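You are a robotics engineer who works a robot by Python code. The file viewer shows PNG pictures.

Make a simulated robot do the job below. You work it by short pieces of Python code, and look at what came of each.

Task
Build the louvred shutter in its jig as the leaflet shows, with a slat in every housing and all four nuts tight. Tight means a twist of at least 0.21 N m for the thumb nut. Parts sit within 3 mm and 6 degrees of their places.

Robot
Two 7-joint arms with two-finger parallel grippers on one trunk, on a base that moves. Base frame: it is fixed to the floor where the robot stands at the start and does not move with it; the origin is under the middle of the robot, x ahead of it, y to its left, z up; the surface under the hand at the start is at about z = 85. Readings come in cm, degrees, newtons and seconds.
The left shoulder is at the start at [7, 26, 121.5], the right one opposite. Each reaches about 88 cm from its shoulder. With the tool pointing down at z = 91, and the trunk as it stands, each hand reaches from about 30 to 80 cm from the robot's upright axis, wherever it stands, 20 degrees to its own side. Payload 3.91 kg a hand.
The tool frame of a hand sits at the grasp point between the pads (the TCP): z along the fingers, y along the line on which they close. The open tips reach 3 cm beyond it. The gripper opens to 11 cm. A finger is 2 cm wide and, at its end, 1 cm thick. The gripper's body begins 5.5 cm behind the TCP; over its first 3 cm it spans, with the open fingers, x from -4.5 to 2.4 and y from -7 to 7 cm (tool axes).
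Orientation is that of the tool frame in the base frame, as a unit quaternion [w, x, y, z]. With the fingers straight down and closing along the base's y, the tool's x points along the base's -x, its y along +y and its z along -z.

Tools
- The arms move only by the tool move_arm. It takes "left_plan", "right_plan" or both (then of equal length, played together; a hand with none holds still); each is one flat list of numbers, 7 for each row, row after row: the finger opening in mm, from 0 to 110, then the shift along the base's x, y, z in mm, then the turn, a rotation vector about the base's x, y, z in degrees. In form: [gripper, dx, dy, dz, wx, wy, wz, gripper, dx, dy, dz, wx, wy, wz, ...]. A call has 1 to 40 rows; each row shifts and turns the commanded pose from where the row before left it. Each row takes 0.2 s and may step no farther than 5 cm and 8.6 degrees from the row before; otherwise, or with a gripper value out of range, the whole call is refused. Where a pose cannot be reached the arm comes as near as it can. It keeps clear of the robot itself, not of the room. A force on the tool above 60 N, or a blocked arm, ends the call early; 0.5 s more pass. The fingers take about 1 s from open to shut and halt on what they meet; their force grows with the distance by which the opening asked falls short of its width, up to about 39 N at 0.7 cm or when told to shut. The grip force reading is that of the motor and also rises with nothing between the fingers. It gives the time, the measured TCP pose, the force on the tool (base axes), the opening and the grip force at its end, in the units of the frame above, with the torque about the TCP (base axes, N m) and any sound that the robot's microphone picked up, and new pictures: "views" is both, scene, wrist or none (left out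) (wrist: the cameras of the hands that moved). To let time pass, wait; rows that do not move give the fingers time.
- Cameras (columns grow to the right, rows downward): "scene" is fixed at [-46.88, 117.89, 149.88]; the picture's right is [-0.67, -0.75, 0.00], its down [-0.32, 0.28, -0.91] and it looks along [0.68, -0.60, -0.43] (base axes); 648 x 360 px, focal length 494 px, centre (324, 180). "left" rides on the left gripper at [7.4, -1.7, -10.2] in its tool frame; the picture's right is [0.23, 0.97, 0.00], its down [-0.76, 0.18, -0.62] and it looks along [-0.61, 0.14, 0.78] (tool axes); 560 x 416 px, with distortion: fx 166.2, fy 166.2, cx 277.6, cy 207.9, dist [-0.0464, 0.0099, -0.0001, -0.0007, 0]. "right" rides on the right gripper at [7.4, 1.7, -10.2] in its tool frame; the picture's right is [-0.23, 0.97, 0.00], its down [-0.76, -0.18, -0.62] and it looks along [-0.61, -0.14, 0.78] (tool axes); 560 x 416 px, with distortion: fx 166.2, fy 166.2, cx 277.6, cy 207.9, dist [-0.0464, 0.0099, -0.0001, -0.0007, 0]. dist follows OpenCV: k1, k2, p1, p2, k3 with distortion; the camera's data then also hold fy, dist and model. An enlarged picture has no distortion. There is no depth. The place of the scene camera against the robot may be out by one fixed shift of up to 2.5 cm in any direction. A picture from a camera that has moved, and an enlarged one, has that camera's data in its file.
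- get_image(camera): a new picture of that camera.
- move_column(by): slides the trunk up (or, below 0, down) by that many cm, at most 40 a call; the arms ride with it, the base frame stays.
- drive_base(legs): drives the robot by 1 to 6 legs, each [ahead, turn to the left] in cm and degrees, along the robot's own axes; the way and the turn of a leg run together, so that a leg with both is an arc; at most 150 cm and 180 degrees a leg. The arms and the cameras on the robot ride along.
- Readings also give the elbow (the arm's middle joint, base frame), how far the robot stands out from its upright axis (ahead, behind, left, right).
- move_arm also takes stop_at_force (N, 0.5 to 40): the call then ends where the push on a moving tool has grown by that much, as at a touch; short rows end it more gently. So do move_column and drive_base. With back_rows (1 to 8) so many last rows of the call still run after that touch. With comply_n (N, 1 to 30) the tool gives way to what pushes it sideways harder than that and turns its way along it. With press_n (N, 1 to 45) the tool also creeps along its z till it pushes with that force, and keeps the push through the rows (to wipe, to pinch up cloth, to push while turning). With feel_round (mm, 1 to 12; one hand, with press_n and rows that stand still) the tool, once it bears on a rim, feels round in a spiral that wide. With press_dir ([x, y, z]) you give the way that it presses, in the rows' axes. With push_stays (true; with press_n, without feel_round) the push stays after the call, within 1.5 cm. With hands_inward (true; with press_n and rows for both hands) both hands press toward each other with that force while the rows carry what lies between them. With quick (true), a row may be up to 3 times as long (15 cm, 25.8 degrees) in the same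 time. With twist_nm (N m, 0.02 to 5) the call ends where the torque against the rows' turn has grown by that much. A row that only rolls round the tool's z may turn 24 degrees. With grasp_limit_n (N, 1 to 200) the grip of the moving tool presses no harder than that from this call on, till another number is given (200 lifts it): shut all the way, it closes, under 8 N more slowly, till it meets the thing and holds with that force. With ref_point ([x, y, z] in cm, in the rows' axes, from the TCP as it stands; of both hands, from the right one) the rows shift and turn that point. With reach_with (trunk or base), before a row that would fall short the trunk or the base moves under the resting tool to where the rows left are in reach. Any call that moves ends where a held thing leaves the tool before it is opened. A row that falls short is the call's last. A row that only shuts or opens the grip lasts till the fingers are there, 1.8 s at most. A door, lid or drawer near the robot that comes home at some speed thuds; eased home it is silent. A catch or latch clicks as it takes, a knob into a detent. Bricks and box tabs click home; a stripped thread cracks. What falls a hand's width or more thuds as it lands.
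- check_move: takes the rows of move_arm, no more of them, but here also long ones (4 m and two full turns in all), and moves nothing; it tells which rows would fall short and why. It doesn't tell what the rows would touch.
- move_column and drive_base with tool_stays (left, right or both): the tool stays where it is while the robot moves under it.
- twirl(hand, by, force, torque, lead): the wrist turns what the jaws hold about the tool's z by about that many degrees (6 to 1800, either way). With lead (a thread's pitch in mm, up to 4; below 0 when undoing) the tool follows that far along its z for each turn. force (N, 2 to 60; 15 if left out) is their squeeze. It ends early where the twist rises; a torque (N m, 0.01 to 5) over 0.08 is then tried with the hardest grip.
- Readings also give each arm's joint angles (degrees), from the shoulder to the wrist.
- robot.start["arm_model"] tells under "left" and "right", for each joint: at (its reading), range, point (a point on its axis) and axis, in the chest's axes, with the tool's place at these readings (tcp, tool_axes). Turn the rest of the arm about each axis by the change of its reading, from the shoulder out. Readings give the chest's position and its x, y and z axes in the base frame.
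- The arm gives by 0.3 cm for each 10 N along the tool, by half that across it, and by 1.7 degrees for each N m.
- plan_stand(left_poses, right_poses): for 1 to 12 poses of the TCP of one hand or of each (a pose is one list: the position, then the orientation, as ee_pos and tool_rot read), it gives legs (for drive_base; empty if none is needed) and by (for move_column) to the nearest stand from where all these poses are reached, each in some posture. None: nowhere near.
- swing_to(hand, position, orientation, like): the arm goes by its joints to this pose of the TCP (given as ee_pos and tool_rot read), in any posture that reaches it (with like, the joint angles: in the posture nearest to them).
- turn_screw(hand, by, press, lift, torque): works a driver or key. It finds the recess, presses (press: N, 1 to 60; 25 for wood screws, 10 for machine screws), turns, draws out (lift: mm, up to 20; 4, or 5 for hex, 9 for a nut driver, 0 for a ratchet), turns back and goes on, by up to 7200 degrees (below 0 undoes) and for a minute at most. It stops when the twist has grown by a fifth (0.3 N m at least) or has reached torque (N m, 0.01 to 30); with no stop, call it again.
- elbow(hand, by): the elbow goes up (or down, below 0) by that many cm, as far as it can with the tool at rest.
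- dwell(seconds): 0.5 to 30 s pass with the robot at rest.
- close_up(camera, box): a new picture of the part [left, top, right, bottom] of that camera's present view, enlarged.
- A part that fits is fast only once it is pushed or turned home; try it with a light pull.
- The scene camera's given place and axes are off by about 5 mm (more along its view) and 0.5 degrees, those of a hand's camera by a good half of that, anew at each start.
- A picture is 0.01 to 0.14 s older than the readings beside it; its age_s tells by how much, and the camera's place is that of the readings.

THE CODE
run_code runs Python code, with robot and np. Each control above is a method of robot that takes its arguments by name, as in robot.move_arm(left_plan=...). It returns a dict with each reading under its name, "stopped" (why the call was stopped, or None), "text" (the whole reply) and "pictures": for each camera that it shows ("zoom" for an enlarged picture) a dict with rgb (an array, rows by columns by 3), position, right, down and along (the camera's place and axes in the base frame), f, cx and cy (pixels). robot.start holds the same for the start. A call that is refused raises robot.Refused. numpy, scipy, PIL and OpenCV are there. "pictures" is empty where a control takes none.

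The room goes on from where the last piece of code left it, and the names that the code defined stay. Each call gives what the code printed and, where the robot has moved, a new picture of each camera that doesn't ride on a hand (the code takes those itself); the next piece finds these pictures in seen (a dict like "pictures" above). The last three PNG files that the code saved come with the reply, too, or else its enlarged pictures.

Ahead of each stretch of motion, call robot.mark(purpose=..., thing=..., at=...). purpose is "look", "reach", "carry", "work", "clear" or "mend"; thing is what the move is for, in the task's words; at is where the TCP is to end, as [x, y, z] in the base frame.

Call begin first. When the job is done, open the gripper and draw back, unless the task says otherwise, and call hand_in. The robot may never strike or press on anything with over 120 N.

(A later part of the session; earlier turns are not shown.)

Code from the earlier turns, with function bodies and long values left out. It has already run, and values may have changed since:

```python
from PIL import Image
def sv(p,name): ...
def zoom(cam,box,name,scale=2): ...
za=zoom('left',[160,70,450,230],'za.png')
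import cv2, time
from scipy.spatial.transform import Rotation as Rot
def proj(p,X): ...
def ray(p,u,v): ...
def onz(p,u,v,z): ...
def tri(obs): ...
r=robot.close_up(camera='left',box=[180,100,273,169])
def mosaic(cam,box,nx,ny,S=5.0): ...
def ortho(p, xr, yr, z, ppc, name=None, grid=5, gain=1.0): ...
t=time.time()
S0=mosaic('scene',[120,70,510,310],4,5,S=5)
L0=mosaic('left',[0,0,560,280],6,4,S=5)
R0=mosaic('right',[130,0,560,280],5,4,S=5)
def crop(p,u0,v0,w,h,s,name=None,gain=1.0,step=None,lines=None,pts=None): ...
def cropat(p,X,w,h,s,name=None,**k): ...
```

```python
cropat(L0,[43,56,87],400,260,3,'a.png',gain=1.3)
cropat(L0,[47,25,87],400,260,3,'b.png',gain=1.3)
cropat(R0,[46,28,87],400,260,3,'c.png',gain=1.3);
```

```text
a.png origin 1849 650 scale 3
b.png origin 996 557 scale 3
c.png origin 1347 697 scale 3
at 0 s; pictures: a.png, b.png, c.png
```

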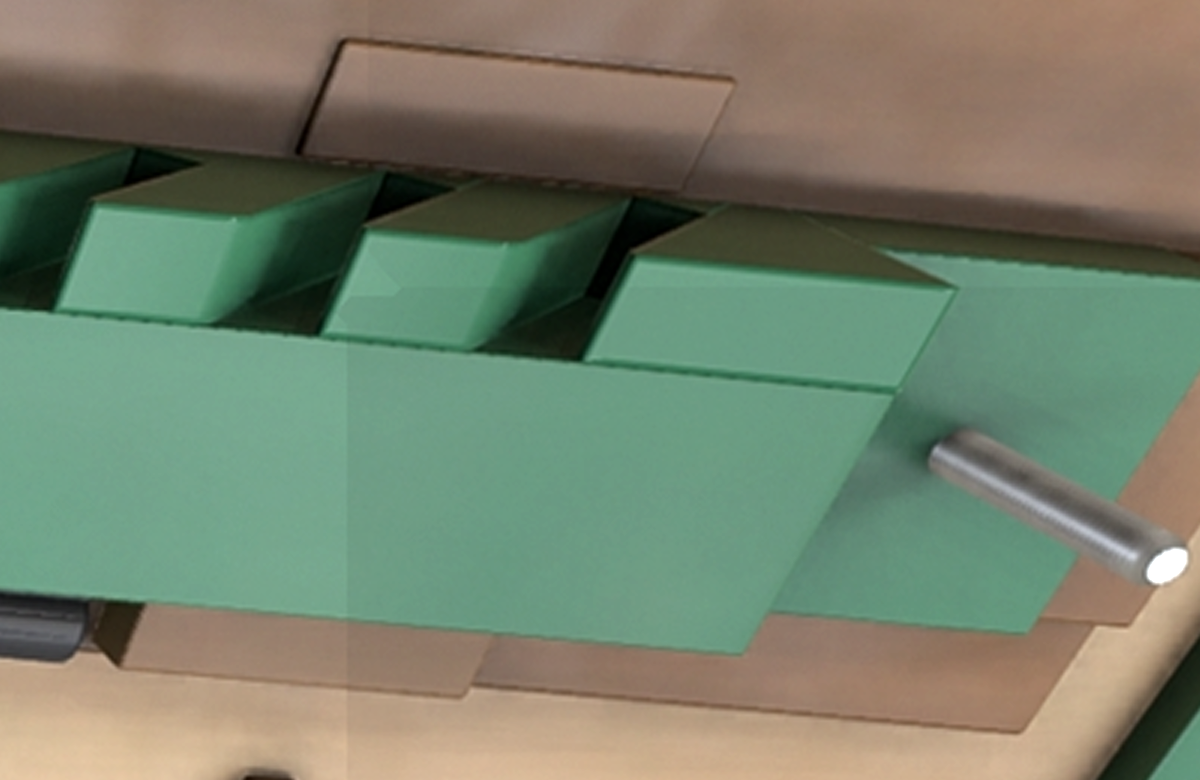

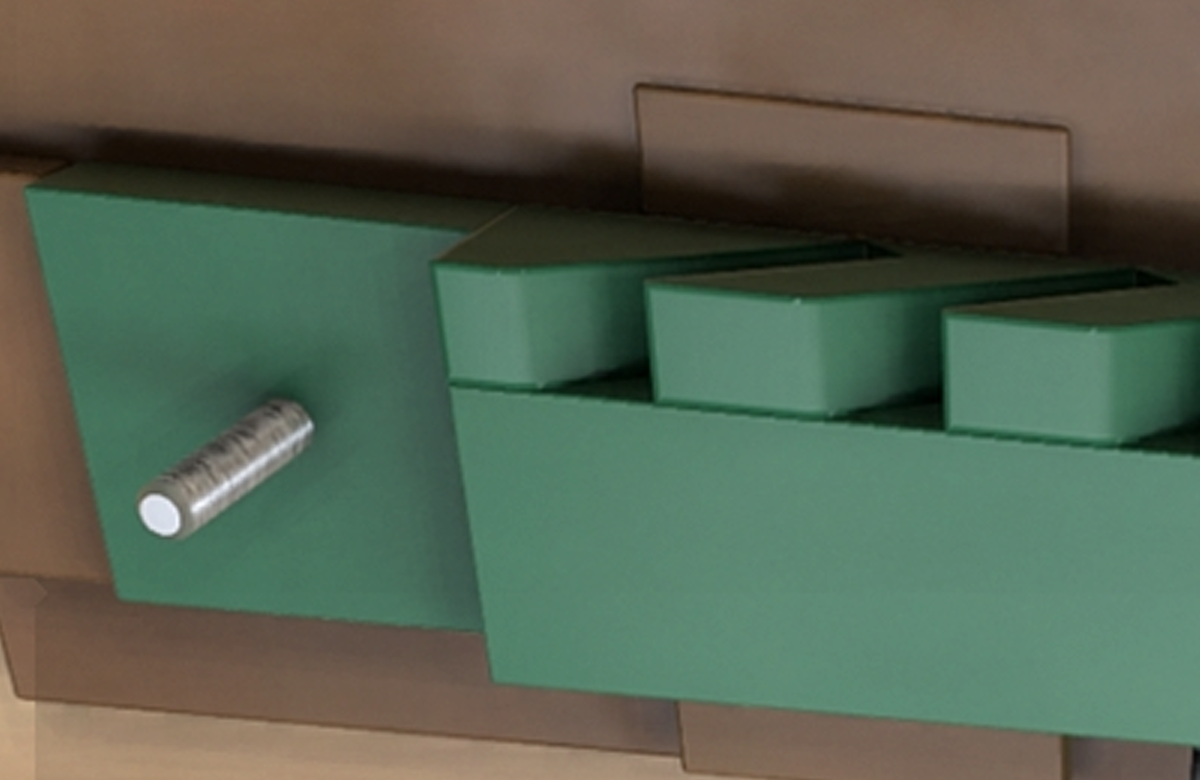

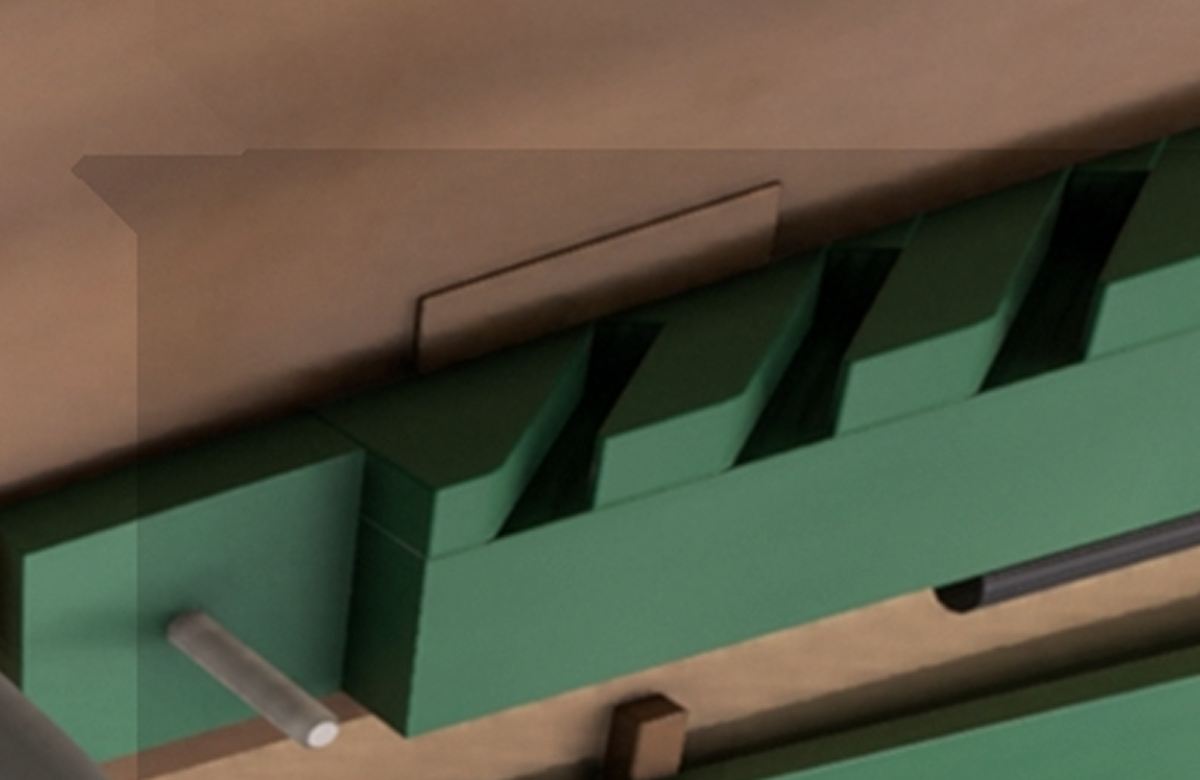

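```python
OBS=[]  # (viewname, pointname, u, v)
VIEWS={'S0':S0,'L0':L0,'R0':R0}; VCAM={'S0':'scene','L0':'left','R0':'right'}
def add(view,o,s,d):
    for k,(u,v) in d.items(): OBS.append((view,k,o[0]+u/s,o[1]+v/s))
add('S0',(640,623),3,dict(TLn=(343,537),TLf=(156,452),t1=(513,446),t2=(649,373),t3=(779,304),t4=(905,237),t5=(1026,172),t6=(1144,110),sAL=(123,436),sALb=(135,645),lapLn=(116,752),sh1L=(477,701),sh1R=(685,583),cAhL=(295,191)))
add('S0',(927,462),3,dict(TRn=(790,323),TRf=(613,263),t10=(720,361),t9=(615,417),t8=(508,473),t7=(397,532),sAR=(781,154),lapRn=(941,322),sh2L=(639,609),sh2R=(795,522),cAhR=(800,96)))
add('L0',(1849,650),3,dict(TLn=(957,288),TLf=(744,654),t1=(634,253),t2=(366,225),t3=(94,200),sAL=(1166,565),sALb=(955,452),sh1L=(736,79),sh1R=(344,43),lapLf=(1029,633)))
add('L0',(996,557),3,dict(TRn=(433,263),TRf=(495,681),t10=(647,281),t9=(943,310),sAR=(160,515),sARb=(288,425),lapRn=(27,188),lapRf=(120,598),sh2R=(638,88),sh2L=(1069,129)))
add('R0',(1347,697),3,dict(TRn=(435,490),TRf=(407,737),t10=(603,438),t9=(848,364),t8=(1101,286),sAR=(321,733),sARb=(188,628),lapRn=(24,555),sh2R=(422,299),sh2L=(779,184)))
add('S0',(1130,192),2,dict(sBf=(230,110),sBfb=(229,201),sBn=(1158,332),sBnb=(1150,432),r2hf=(173,264),r2hn=(669,411),r1hn=(339,470),nut4=(86,237),r2nL=(682,448),r2nR=(762,408),r1nL=(357,509),r1nR=(433,465),r2fL=(86,266)))
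cropat(S0,[26,15,87],480,300,2.5,'a.png',gain=1.4)
cropat(R0,[26,15,87],480,300,2.5,'b.png',gain=1.4)
cropat(R0,[52,-5,88],480,300,2.5,'c.png',gain=1.4);
```

```text
a.png origin 1303 507 scale 2.5
b.png origin 1074 213 scale 2.5
c.png origin 648 915 scale 2.5
at 0 s; pictures: a.png, b.png, c.png
```

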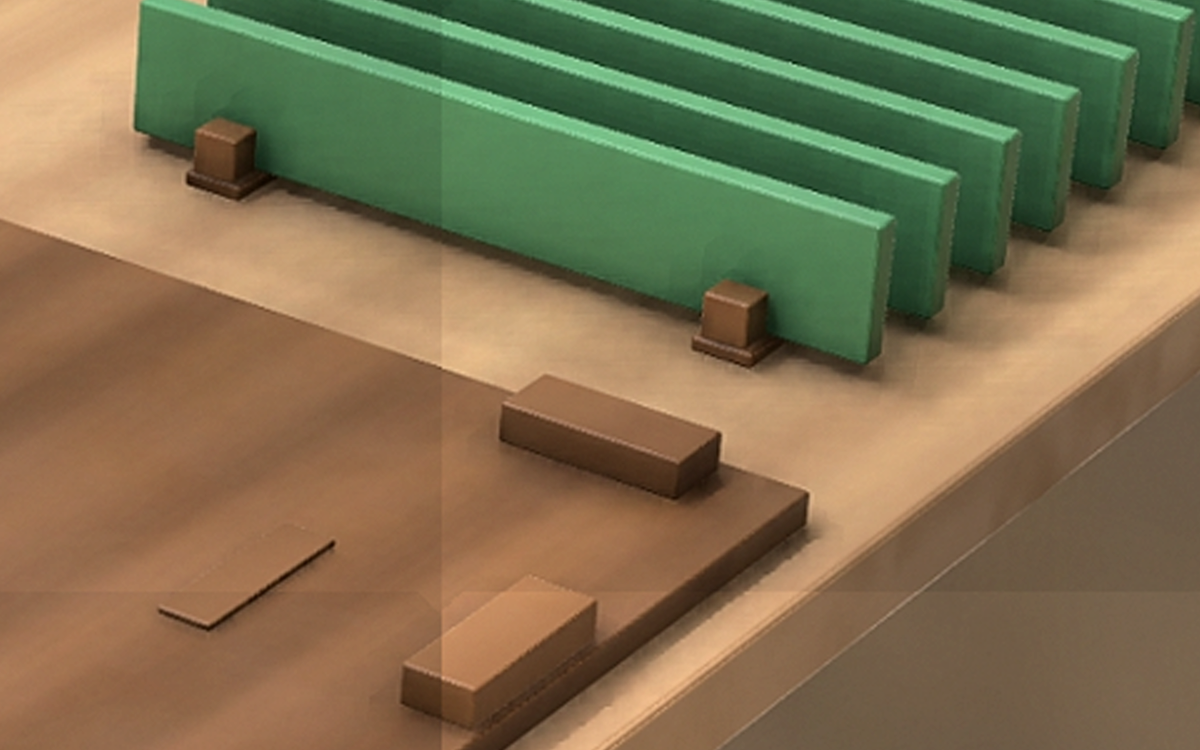

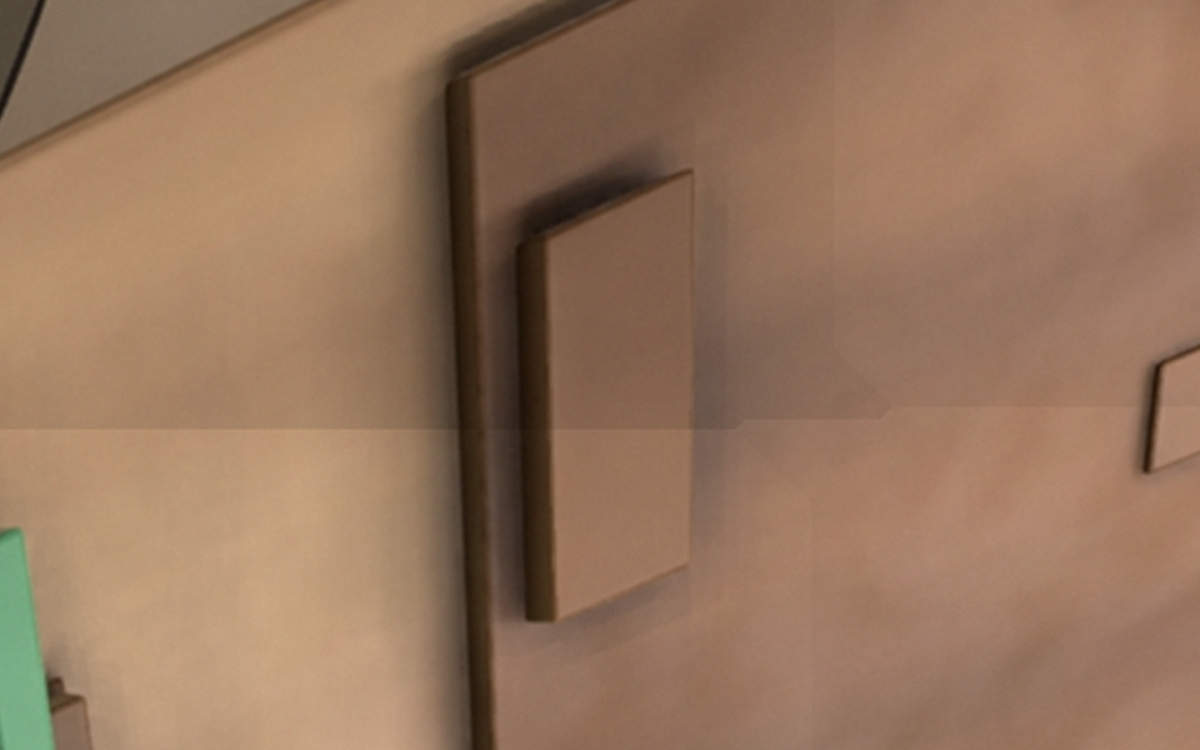

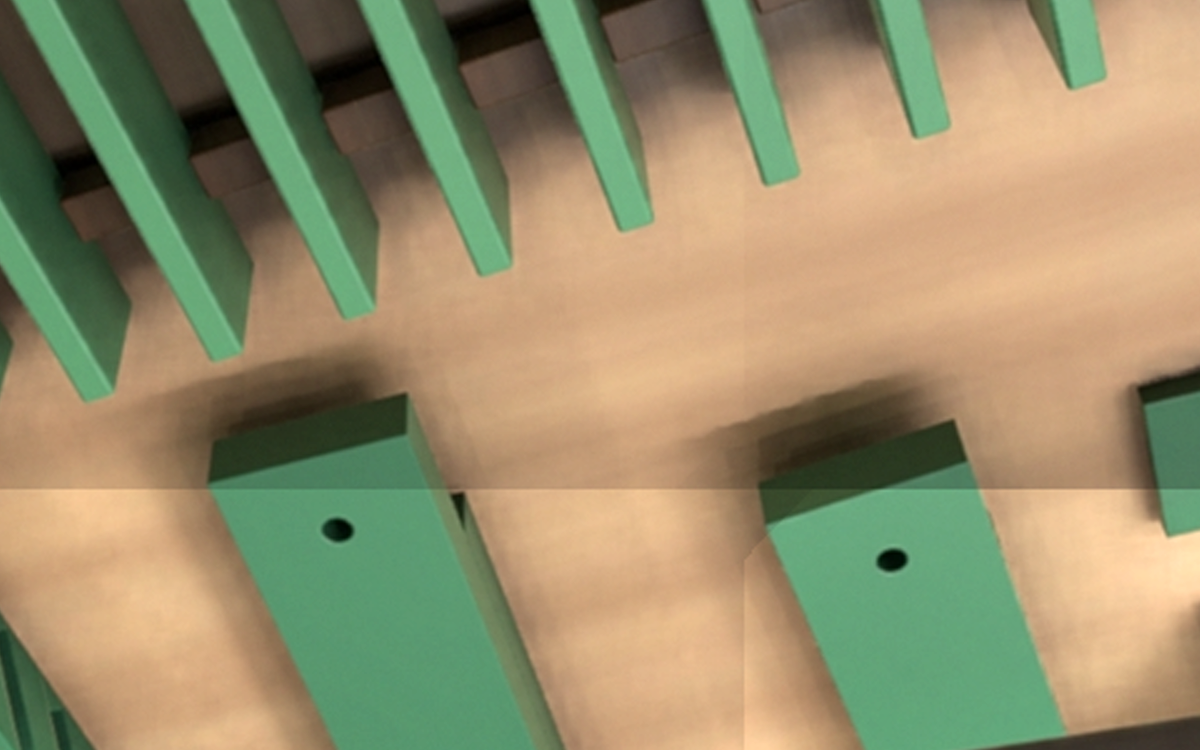

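```python
cropat(L0,[62,-10,88],480,400,2,'a.png',gain=1.4)
cropat(S0,[60,64,86],480,300,2.5,'b.png',gain=1.2)
cropat(S0,[22,60,86],480,300,2.5,'c.png',gain=1.3);
```

```text
a.png origin 24 678 scale 2
b.png origin 216 586 scale 2.5
c.png origin 735 869 scale 2.5
at 0 s; pictures: a.png, b.png, c.png
```

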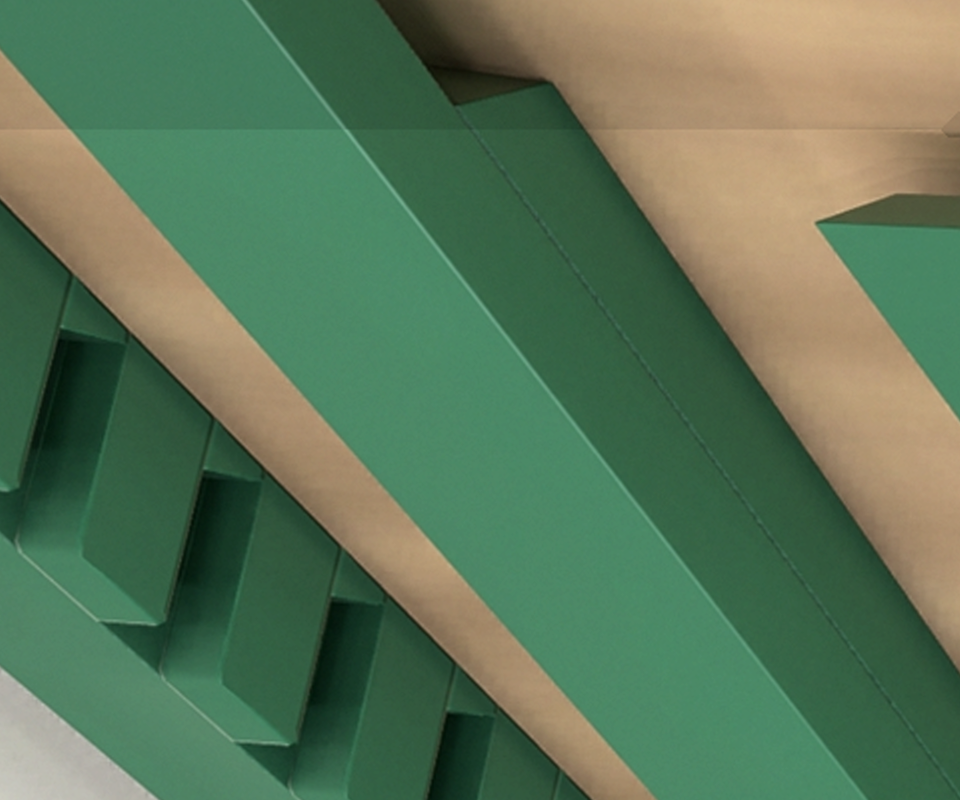

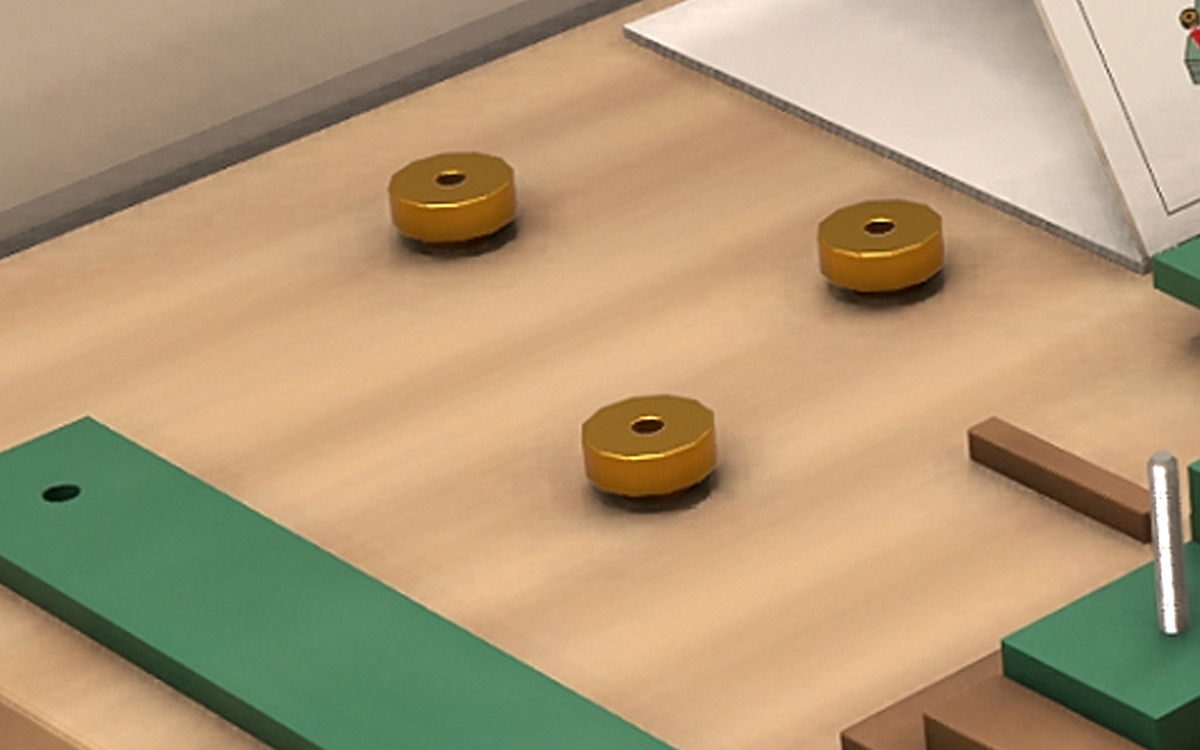

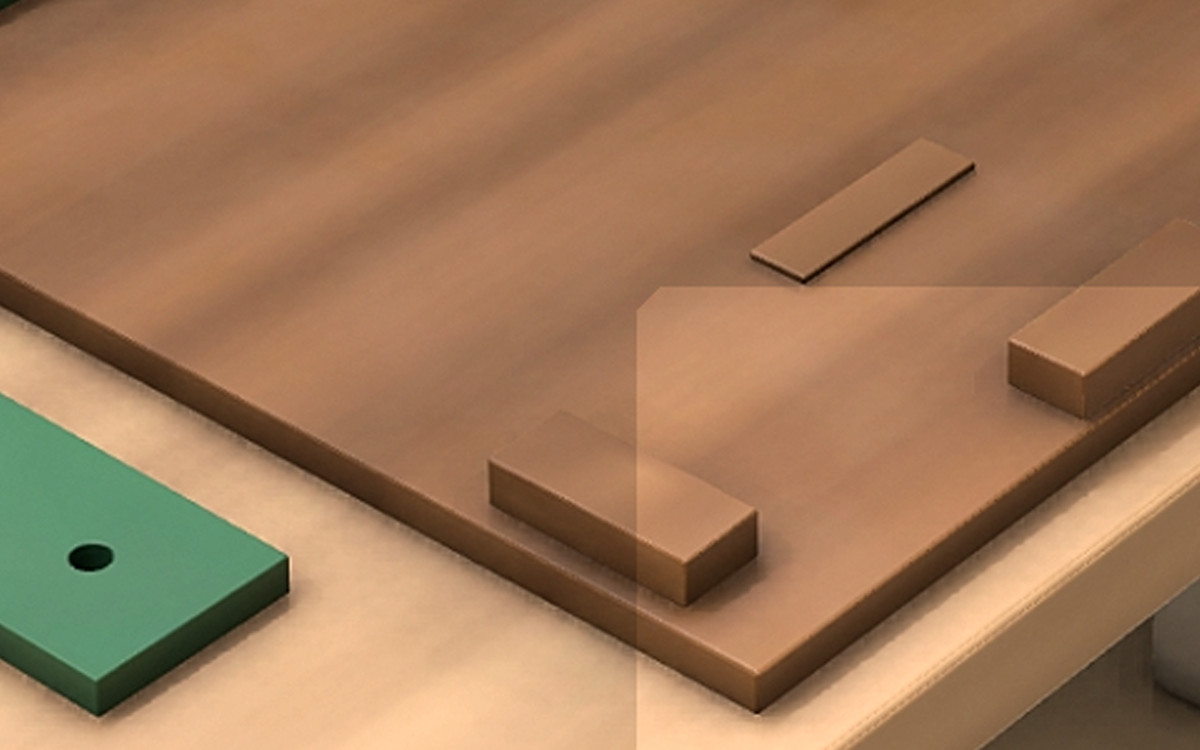

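```python
add('S0',(1303,507),2.5,dict(eRnR=(721,433),eRnL=(678,464),eRfL=(501,403),eRfR=(546,375),jigRn=(809,494),sh4Rn=(335,541),sh4Ln=(208,625),sh4Lf=(159,607),nRfL=(402,665),nRnL=(473,689),nRnR=(597,601),nRfR=(528,575),sl1n=(887,220),sl2n=(952,177),sl3n=(1012,133),sl4n=(1073,91),sl5n=(1131,50)))
add('R0',(1074,213),2.5,dict(eRnR=(547,236),eRnL=(692,171),eRfL=(689,564),eRfR=(555,620),jigRn=(469,77),sh4Rn=(1161,364),sh4Rf=(1151,471)))
add('R0',(648,915),2.5,dict(r2hn=(337,530),r1hn=(892,560),r2nL=(407,434),r2nR=(209,483),r1nL=(968,461),r1nR=(770,527)))
add('S0',(216,586),2.5,dict(nut1=(647,425),nut2=(878,226),nut3=(450,177),cBhf=(61,493),cBfR=(87,417)))
add('S0',(735,869),2.5,dict(cBhn=(91,557),cBnR=(289,557),cBnL=(98,681),eLnL=(686,562),eLnR=(757,510),eLfL=(489,460),jigLn=(757,674),sh3Ln=(804,277),sh3Lf=(751,253),sh3Rn=(975,163),sh3Rf=(923,138),nLfL=(1009,342),nLnL=(1084,375)))
crop(L0,0,420,800,700,1.4,'a.png',gain=1.4)
crop(L0,2000,0,975,1300,0.9,'b.png',gain=1.2)
crop(R0,1500,750,824,500,1.5,'c.png',gain=1.3);
```

```text
at 0 s; pictures: a.png, b.png, c.png
```

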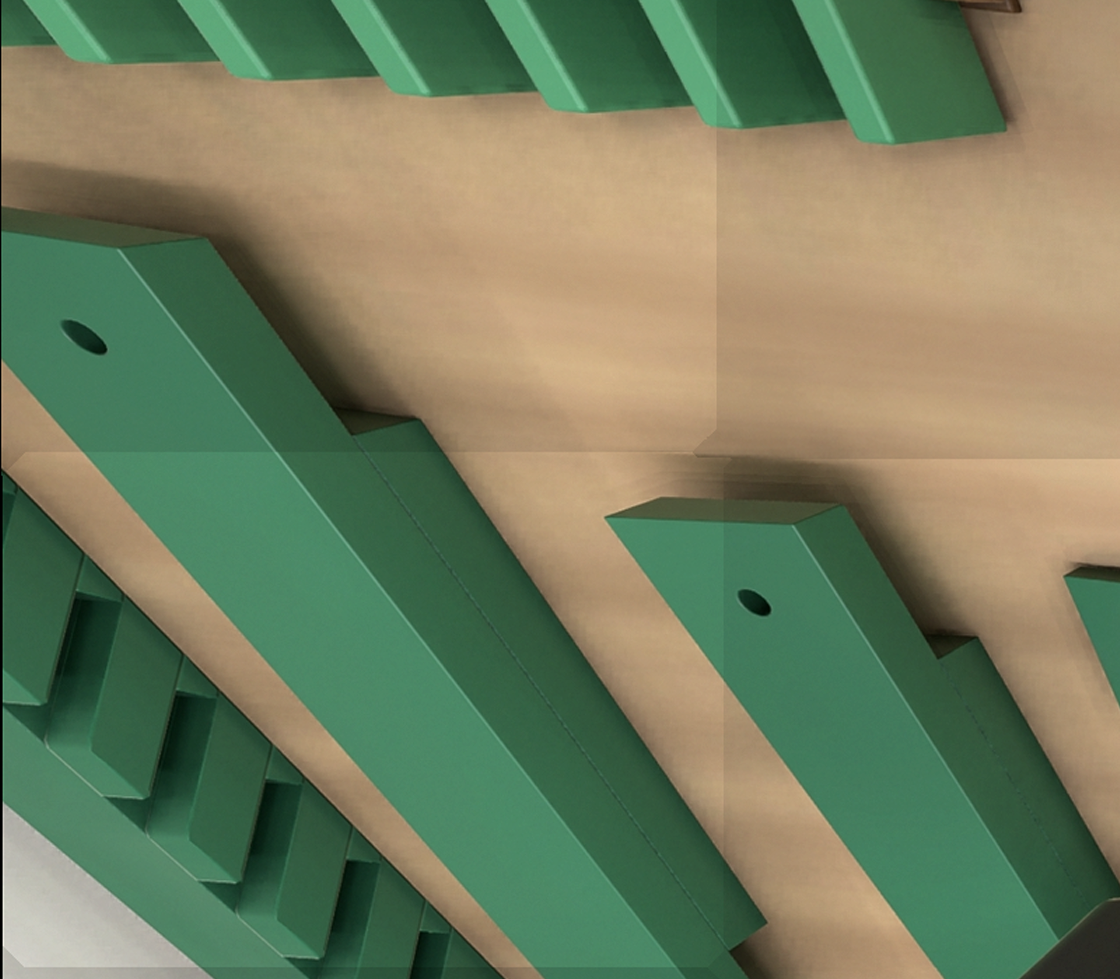

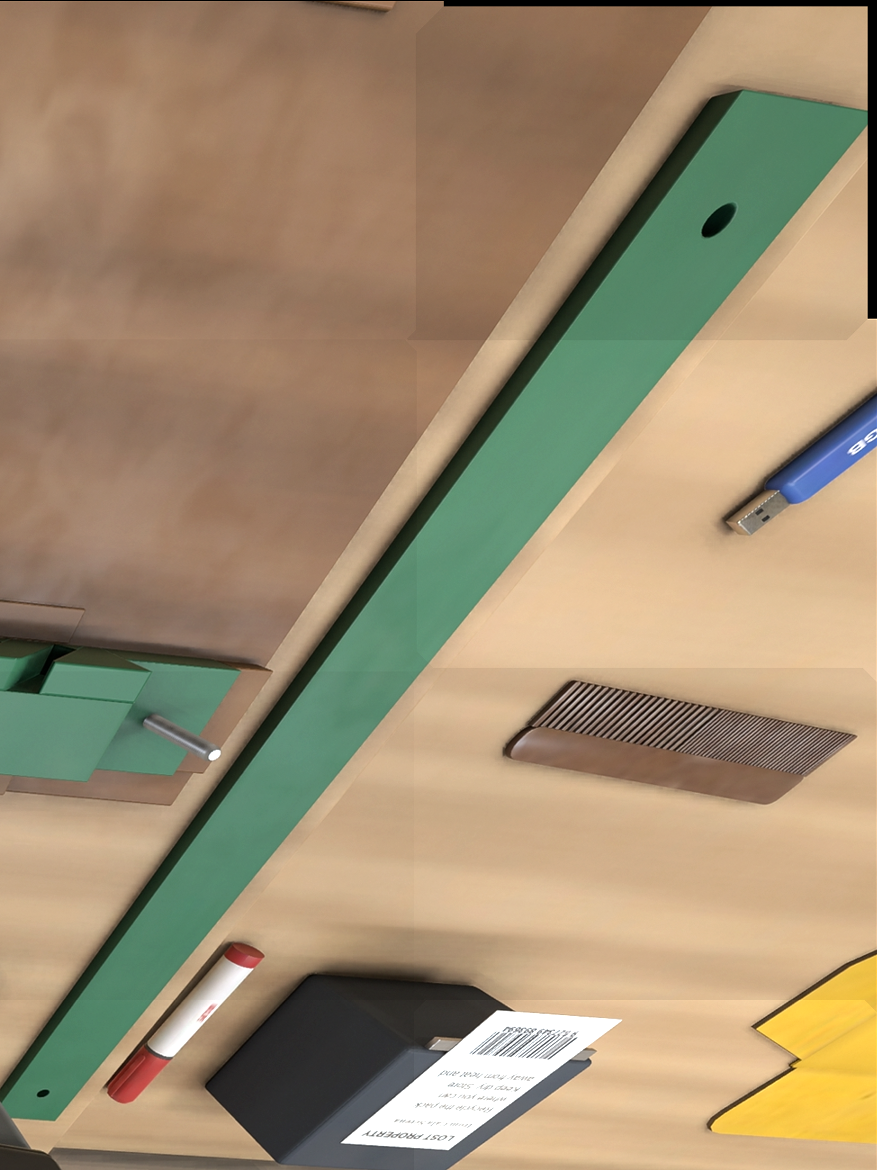

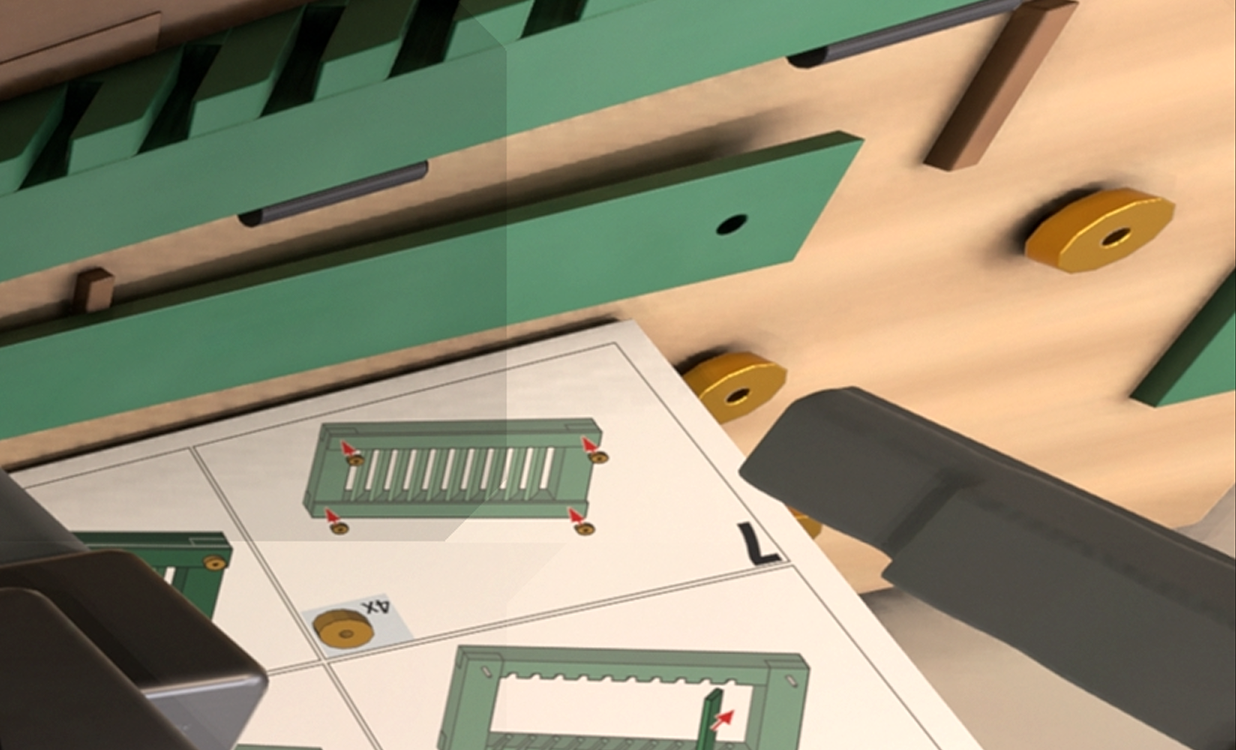

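```python
add('L0',(0,420),1.4,dict(r2hn=(84,337),r1hn=(754,602),r2nL=(119,248),r1nL=(794,524),r1nR=(606,517)))
add('L0',(2000,0),0.9,dict(cBhn=(718,220),cBhf=(42,1093),cBnR=(743,90)))
add('R0',(1500,750),1.5,dict(cAhL=(732,224),nut1=(1116,236),nut2=(738,396),cBfR=(1155,406)))
from scipy.optimize import least_squares
def corr(p,c):
    # c: shift (3, in camera axes) and turn (3, deg, camera axes)
    Rm=np.stack([p['right'],p['down'],p['along']],1)
    U,_,Vt=np.linalg.svd(Rm); Rm=U@Vt
    R2=Rm@Rot.from_rotvec(np.radians(c[3:6])).as_matrix()
    q=dict(p); q['position']=p['position']+Rm@c[:3]; q['right'],q['down'],q['along']=R2[:,0],R2[:,1],R2[:,2]
    return q
CAL={'scene':np.zeros(6),'left':np.zeros(6),'right':np.zeros(6)}
def V(n): return corr(VIEWS[n],CAL[VCAM[n]])
LEVEL=[['TLn','TLf','TRn','TRf'],['t1','t2','t3','t8','t9','t10'],['sAL','sAR'],['sh1L','sh1R','sh2L','sh2R','sh4Rn'],['r2hn','r1hn','r2nL','r1nL','r1nR','r2nR'],['nut1','nut2'],['cBhn','cBhf'],['eRnR','eRnL','eRfL','eRfR']]
def BA(verbose=True):
    from collections import Counter
    cnt=Counter(o[1] for o in OBS); names=[k for k in cnt if cnt[k]>=2]
    obs=[o for o in OBS if o[1] in names]
    P0=np.array([tri([(V(v),u,w) for v,k,u,w in obs if k==n])[0] for n in names])
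    idx={n:i for i,n in enumerate(names)}
    cams=['scene','left','right']; vs=sorted(set(o[0] for o in obs))
    byv={v:(np.array([idx[o[1]] for o in obs if o[0]==v]),np.array([o[2:] for o in obs if o[0]==v])) for v in vs}
    def f(x):
        P=x[18:].reshape(-1,3); r=[]
        for v in vs:
            ci=cams.index(VCAM[v]); q=corr(VIEWS[v],x[6*ci:6*ci+6])
            uv,_=proj(q,P[byv[v][0]]); r.append(((uv-byv[v][1])/0.7).ravel())
        r.append(x[:6]/[1.5,1.5,1.5,.5,.5,.5]); r.append(x[6:12]/[.2,.2,.3,.3,.3,.3]); r.append(x[12:18]/[.2,.2,.3,.3,.3,.3])
        for g in LEVEL:
            z=np.array([P[idx[n],2] for n in g if n in idx]); r.append((z-z.mean())/0.02)
        return np.concatenate(r)
    s=least_squares(f,np.concatenate([CAL[c] for c in cams]+[P0.ravel()]),loss='soft_l1')
    for i,c in enumerate(cams): CAL[c]=s.x[6*i:6*i+6]
    P=s.x[18:].reshape(-1,3)
    if verbose:
        for c in cams: print(c,CAL[c].round(2))
        for n in names:
            e=[np.round(np.linalg.norm(proj(V(v),P[idx[n]])[0]-[u,w]),1) for v,k,u,w in obs if k==n]
            print(n,P[idx[n]].round(2),e)
    return {n:P[idx[n]] for n in names}
np.set_printoptions(suppress=True,linewidth=160,legacy='1.25')
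PT=BA()
```

```text
scene [-0.   -0.27  1.87  0.19 -0.12  0.13]
left [ 0.13  0.13 -0.38 -0.36 -0.04  0.18]
right [-0.11 -0.09  0.64  0.29  0.05 -0.09]
TLn [40.88 58.21 89.08] [0.4, 0.3]
TLf [45.25 58.84 89.07] [1.0, 0.5]
t1 [41.4  54.37 89.07] [0.4, 0.3]
t2 [41.82 51.21 89.07] [0.6, 0.3]
t3 [42.27 48.07 89.07] [0.4, 0.2]
sAL [42.74 61.   91.19] [0.2, 0.1]
sALb [42.75 61.08 87.38] [0.4, 0.3]
sh1L [39.73 56.55 85.84] [0.1, 0.1]
sh1R [40.45 51.69 85.84] [0.3, 0.1]
cAhL [54.48 49.59 87.04] [0.1, 0.1]
TRn [45.65 23.78 89.08] [0.4, 0.1, 0.3]
TRf [50.02 24.4  89.08] [0.6, 0.2, 0.2]
t10 [45.32 26.01 89.07] [0.4, 0.2, 0.2]
t9 [44.89 29.15 89.07] [0.6, 0.5, 0.4]
t8 [44.49 32.3  89.07] [0.2, 0.2]
sAR [48.2  21.57 91.18] [0.2, 0.2, 0.4]
lapRn [46.34 18.85 87.35] [0.2, 0.1, 0.1]
sh2L [43.42 29.94 85.84] [0.3, 0.2, 0.4]
sh2R [44.11 25.1  85.84] [0.4, 0.2, 0.2]
sARb [48.19 21.59 87.48] [0.2, 0.3]
r2hn [ 54.56 -11.86  88.09] [0.2, 0.4, 0.1]
r1hn [58.38  0.75 88.1 ] [0.3, 0.3, 0.1]
r2nL [52.14 -9.58 88.08] [0.9, 0.3, 0.1]
r2nR [ 52.51 -14.38  88.09] [0.7, 0.3]
r1nL [55.75  2.75 88.08] [0.7, 0.4, 0.1]
r1nR [56.64 -1.96 88.1 ] [0.5, 1.1, 0.1]
eRnR [24.39 13.86 86.64] [0.3, 0.1]
eRnL [24.16 15.69 86.63] [0.3, 0.2]
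eRfL [28.53 16.3  86.63] [0.4, 0.2]
eRfR [28.76 14.46 86.63] [0.2, 0.1]
jigRn [22.51 13.09 85.61] [0.1, 0.1]
sh4Rn [27.75 22.86 85.85] [0.3, 0.2]
nut1 [58.53 63.56 86.26] [0.1, 0.0]
nut2 [63.11 55.1  86.26] [0.1, 0.0]
cBhf [65.17 73.51 85.6 ] [0.3, 0.4]
cBfR [67.82 71.67 85.61] [0.2, 0.2]
cBhn [25.64 68.49 85.6 ] [0.4, 0.2]
cBnR [23.47 66.01 85.58] [0.6, 0.3]
at 0 s; pictures: none, as the robot has not moved
```

```python
crop(L0,620,760,600,560,1.8,'a.png',gain=2.0)
crop(L0,1680,900,600,560,1.8,'b.png',gain=2.0)
```

```text
at 0 s; pictures: a.png, b.png
```

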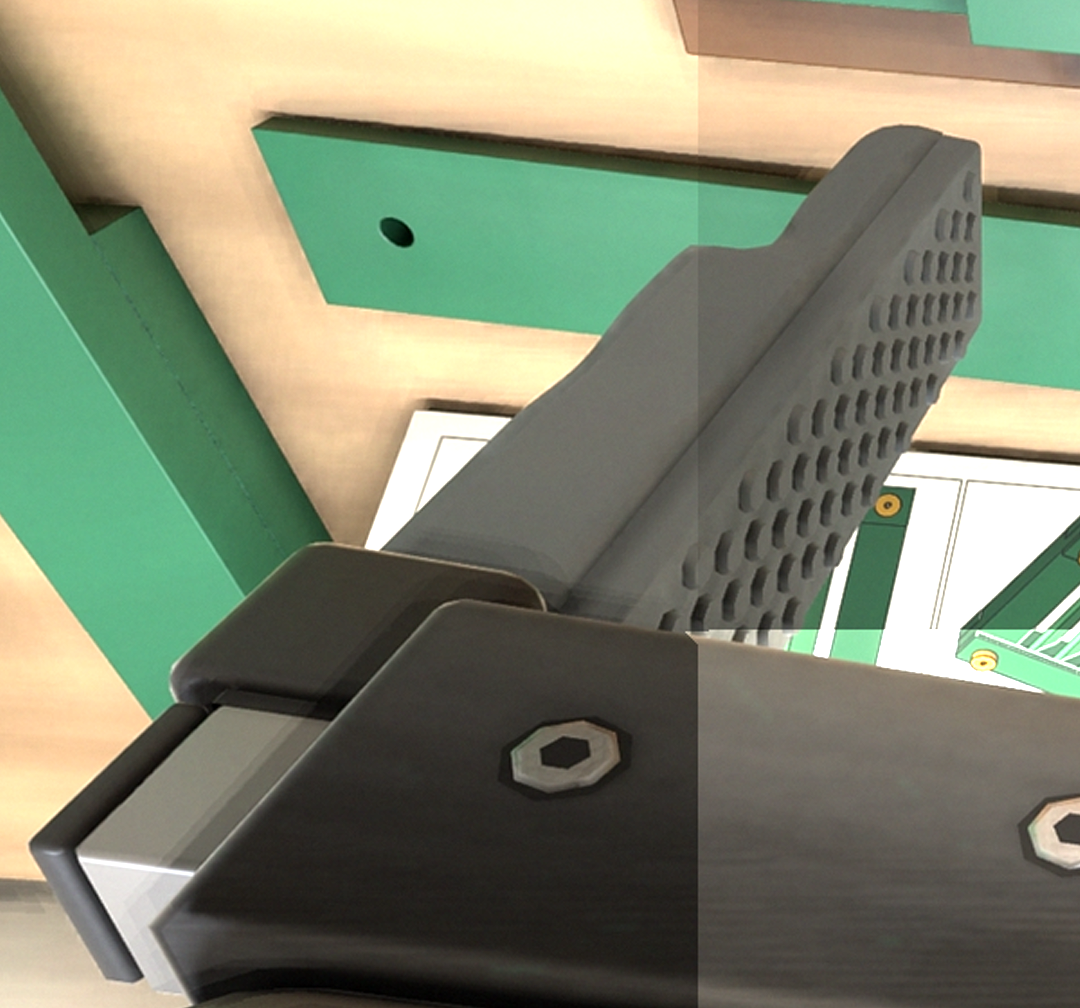

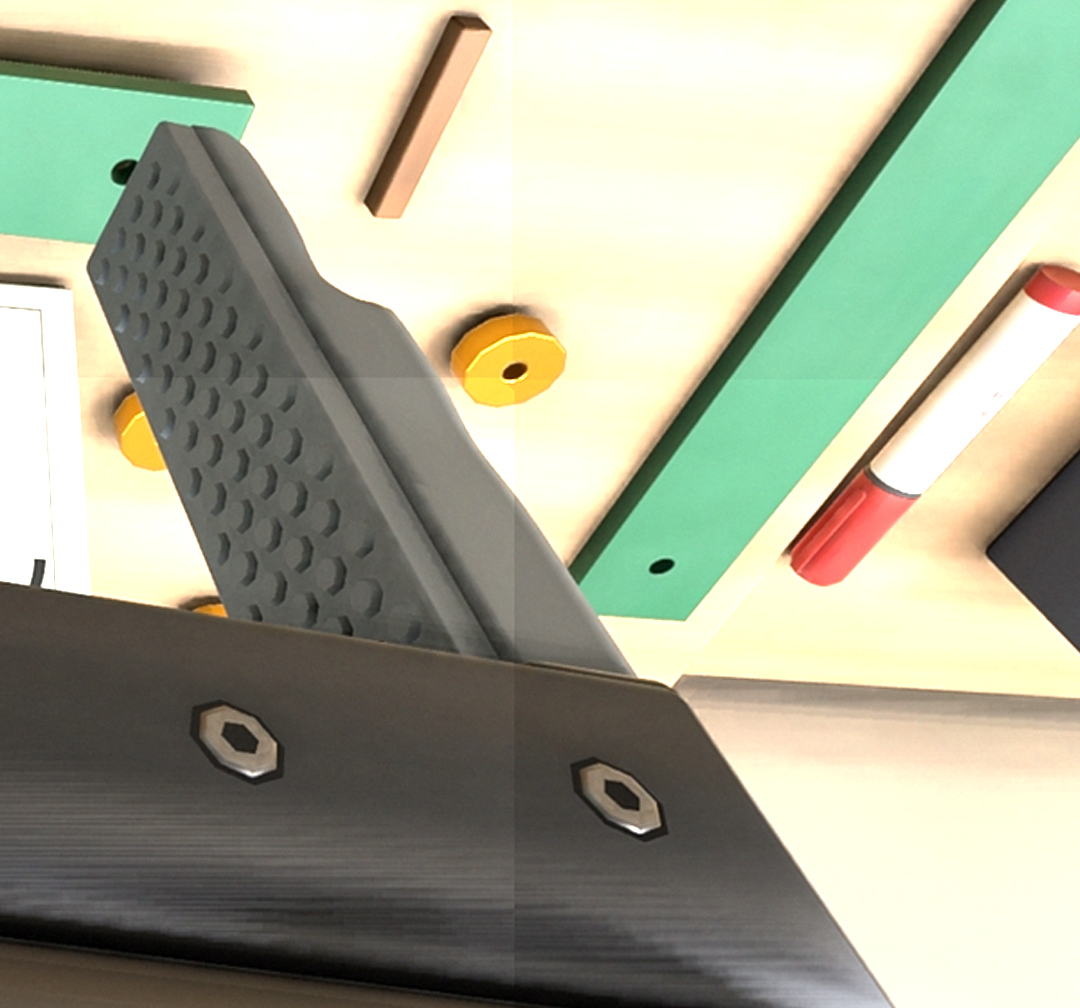

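```python
crop(R0,50,920,600,560,1.8,'a.png',gain=2.0)
crop(R0,1100,780,660,600,1.8,'b.png',gain=2.0)
zg=zoom('scene',[290,60,386,150],'c.png')
```

```text
c.png 4.00 times; it has an f, cx and cy of its own (360, 648, 3)
at 0 s; pictures: a.png, b.png, c.png
```

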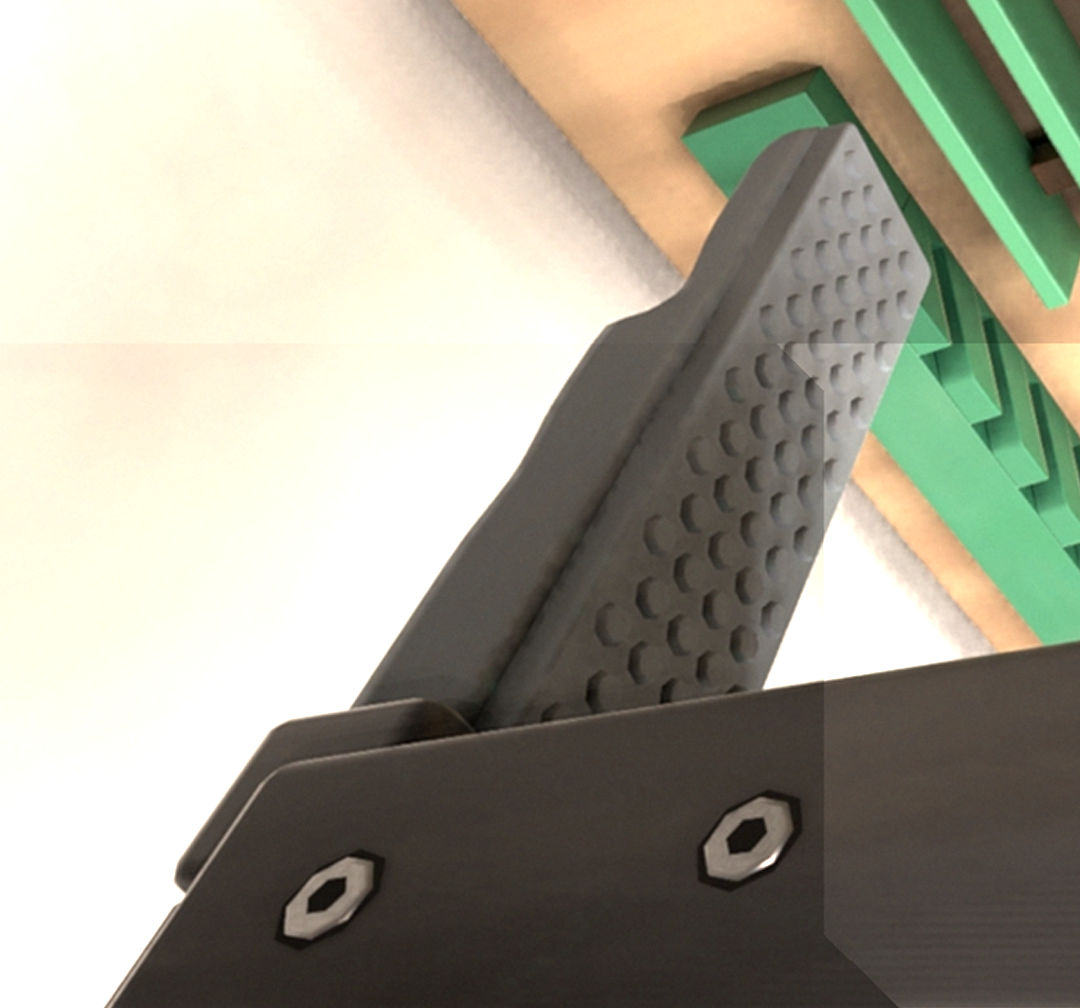

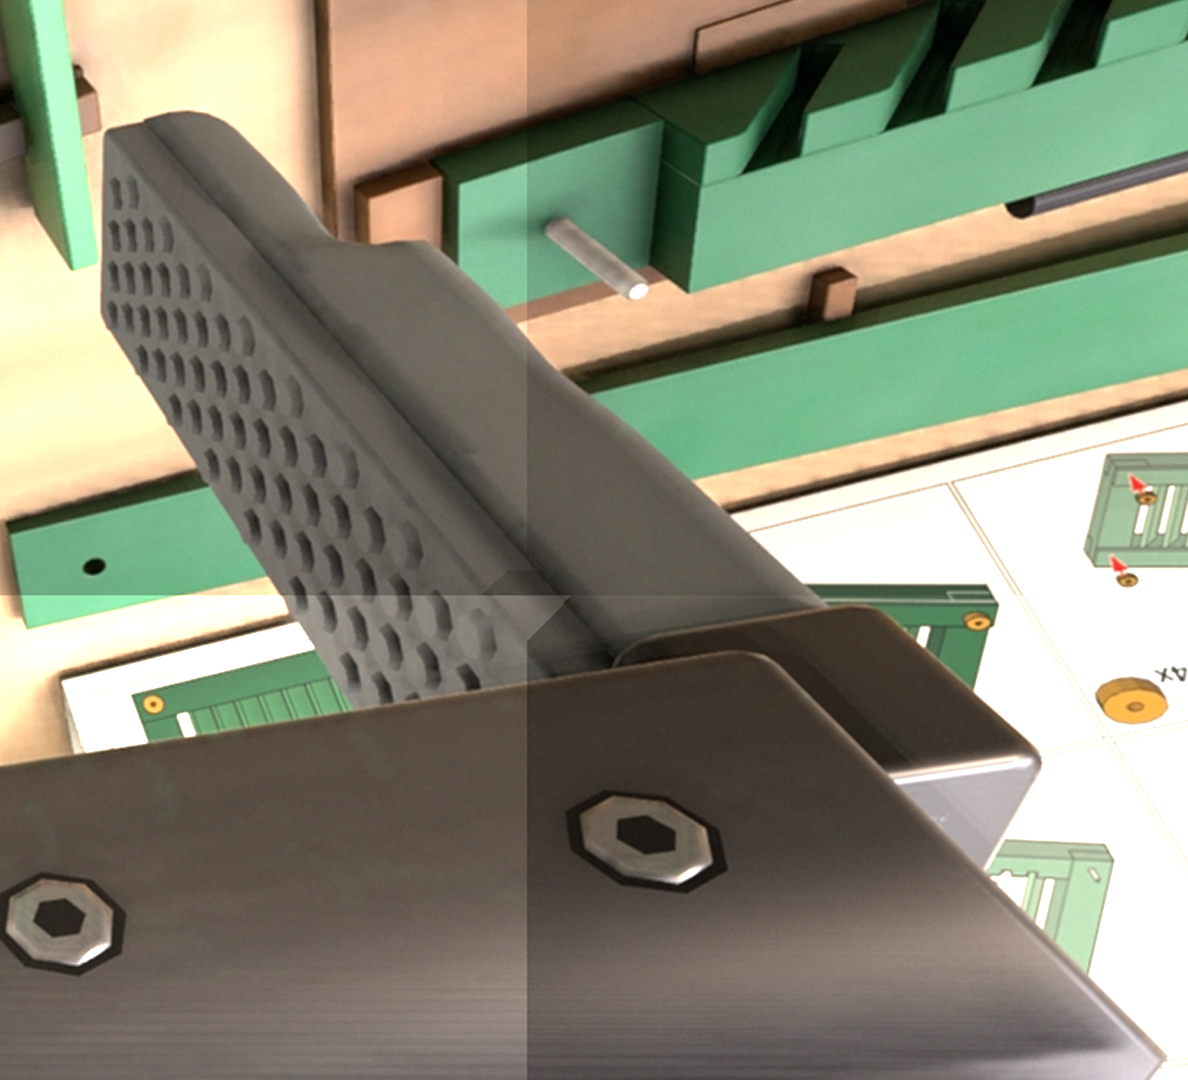

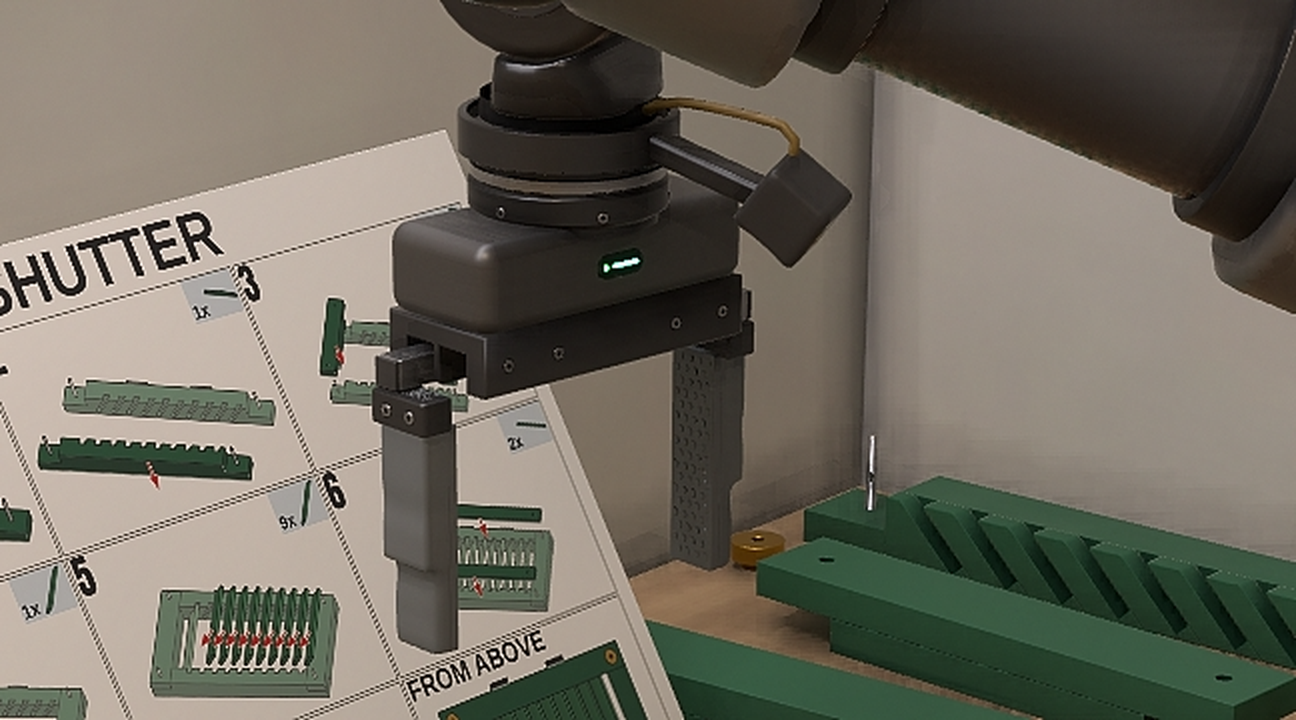

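```python
def q2R(q): return Rot.from_quat([q[1],q[2],q[3],q[0]]).as_matrix()
st=robot.start
TOOL={'L0':(np.array(st['left_ee_pos']),q2R(st['left_tool_rot'])),'R0':(np.array(st['right_ee_pos']),q2R(st['right_tool_rot']))}
VIEWS['Sg']=zg; VCAM['Sg']='scene'; TOOL['Sg']=TOOL['L0']
cropat(L0,[43,32.2,114.5],300,200,3,'a.png',gain=1.5)
crop(zg,170,130,230,210,5,'b.png',gain=2.0)
for n,c in [('L0','left'),('R0','right')]:
    p=VIEWS[n]; t,R=TOOL[n]; print(c,R.T@(p['position']-t),R.T@p['right'],R.T@p['down'],R.T@p['along'])
```

```text
a.png origin 1081 1136 scale 3
left [  7.24        -1.70983656 -10.08343984] [0.2279     0.97369465 0.00364739] [-0.7609      0.18044704 -0.62334035] [-0.6075      0.13923612  0.78208004]
right [  7.21344489   1.70489311 -10.34344489] [-0.22495155  0.9744513  -0.00124845] [-0.76175352 -0.17662389 -0.62334648] [-0.60758122 -0.13922164  0.78188122]
at 0 s; pictures: a.png, b.png
```

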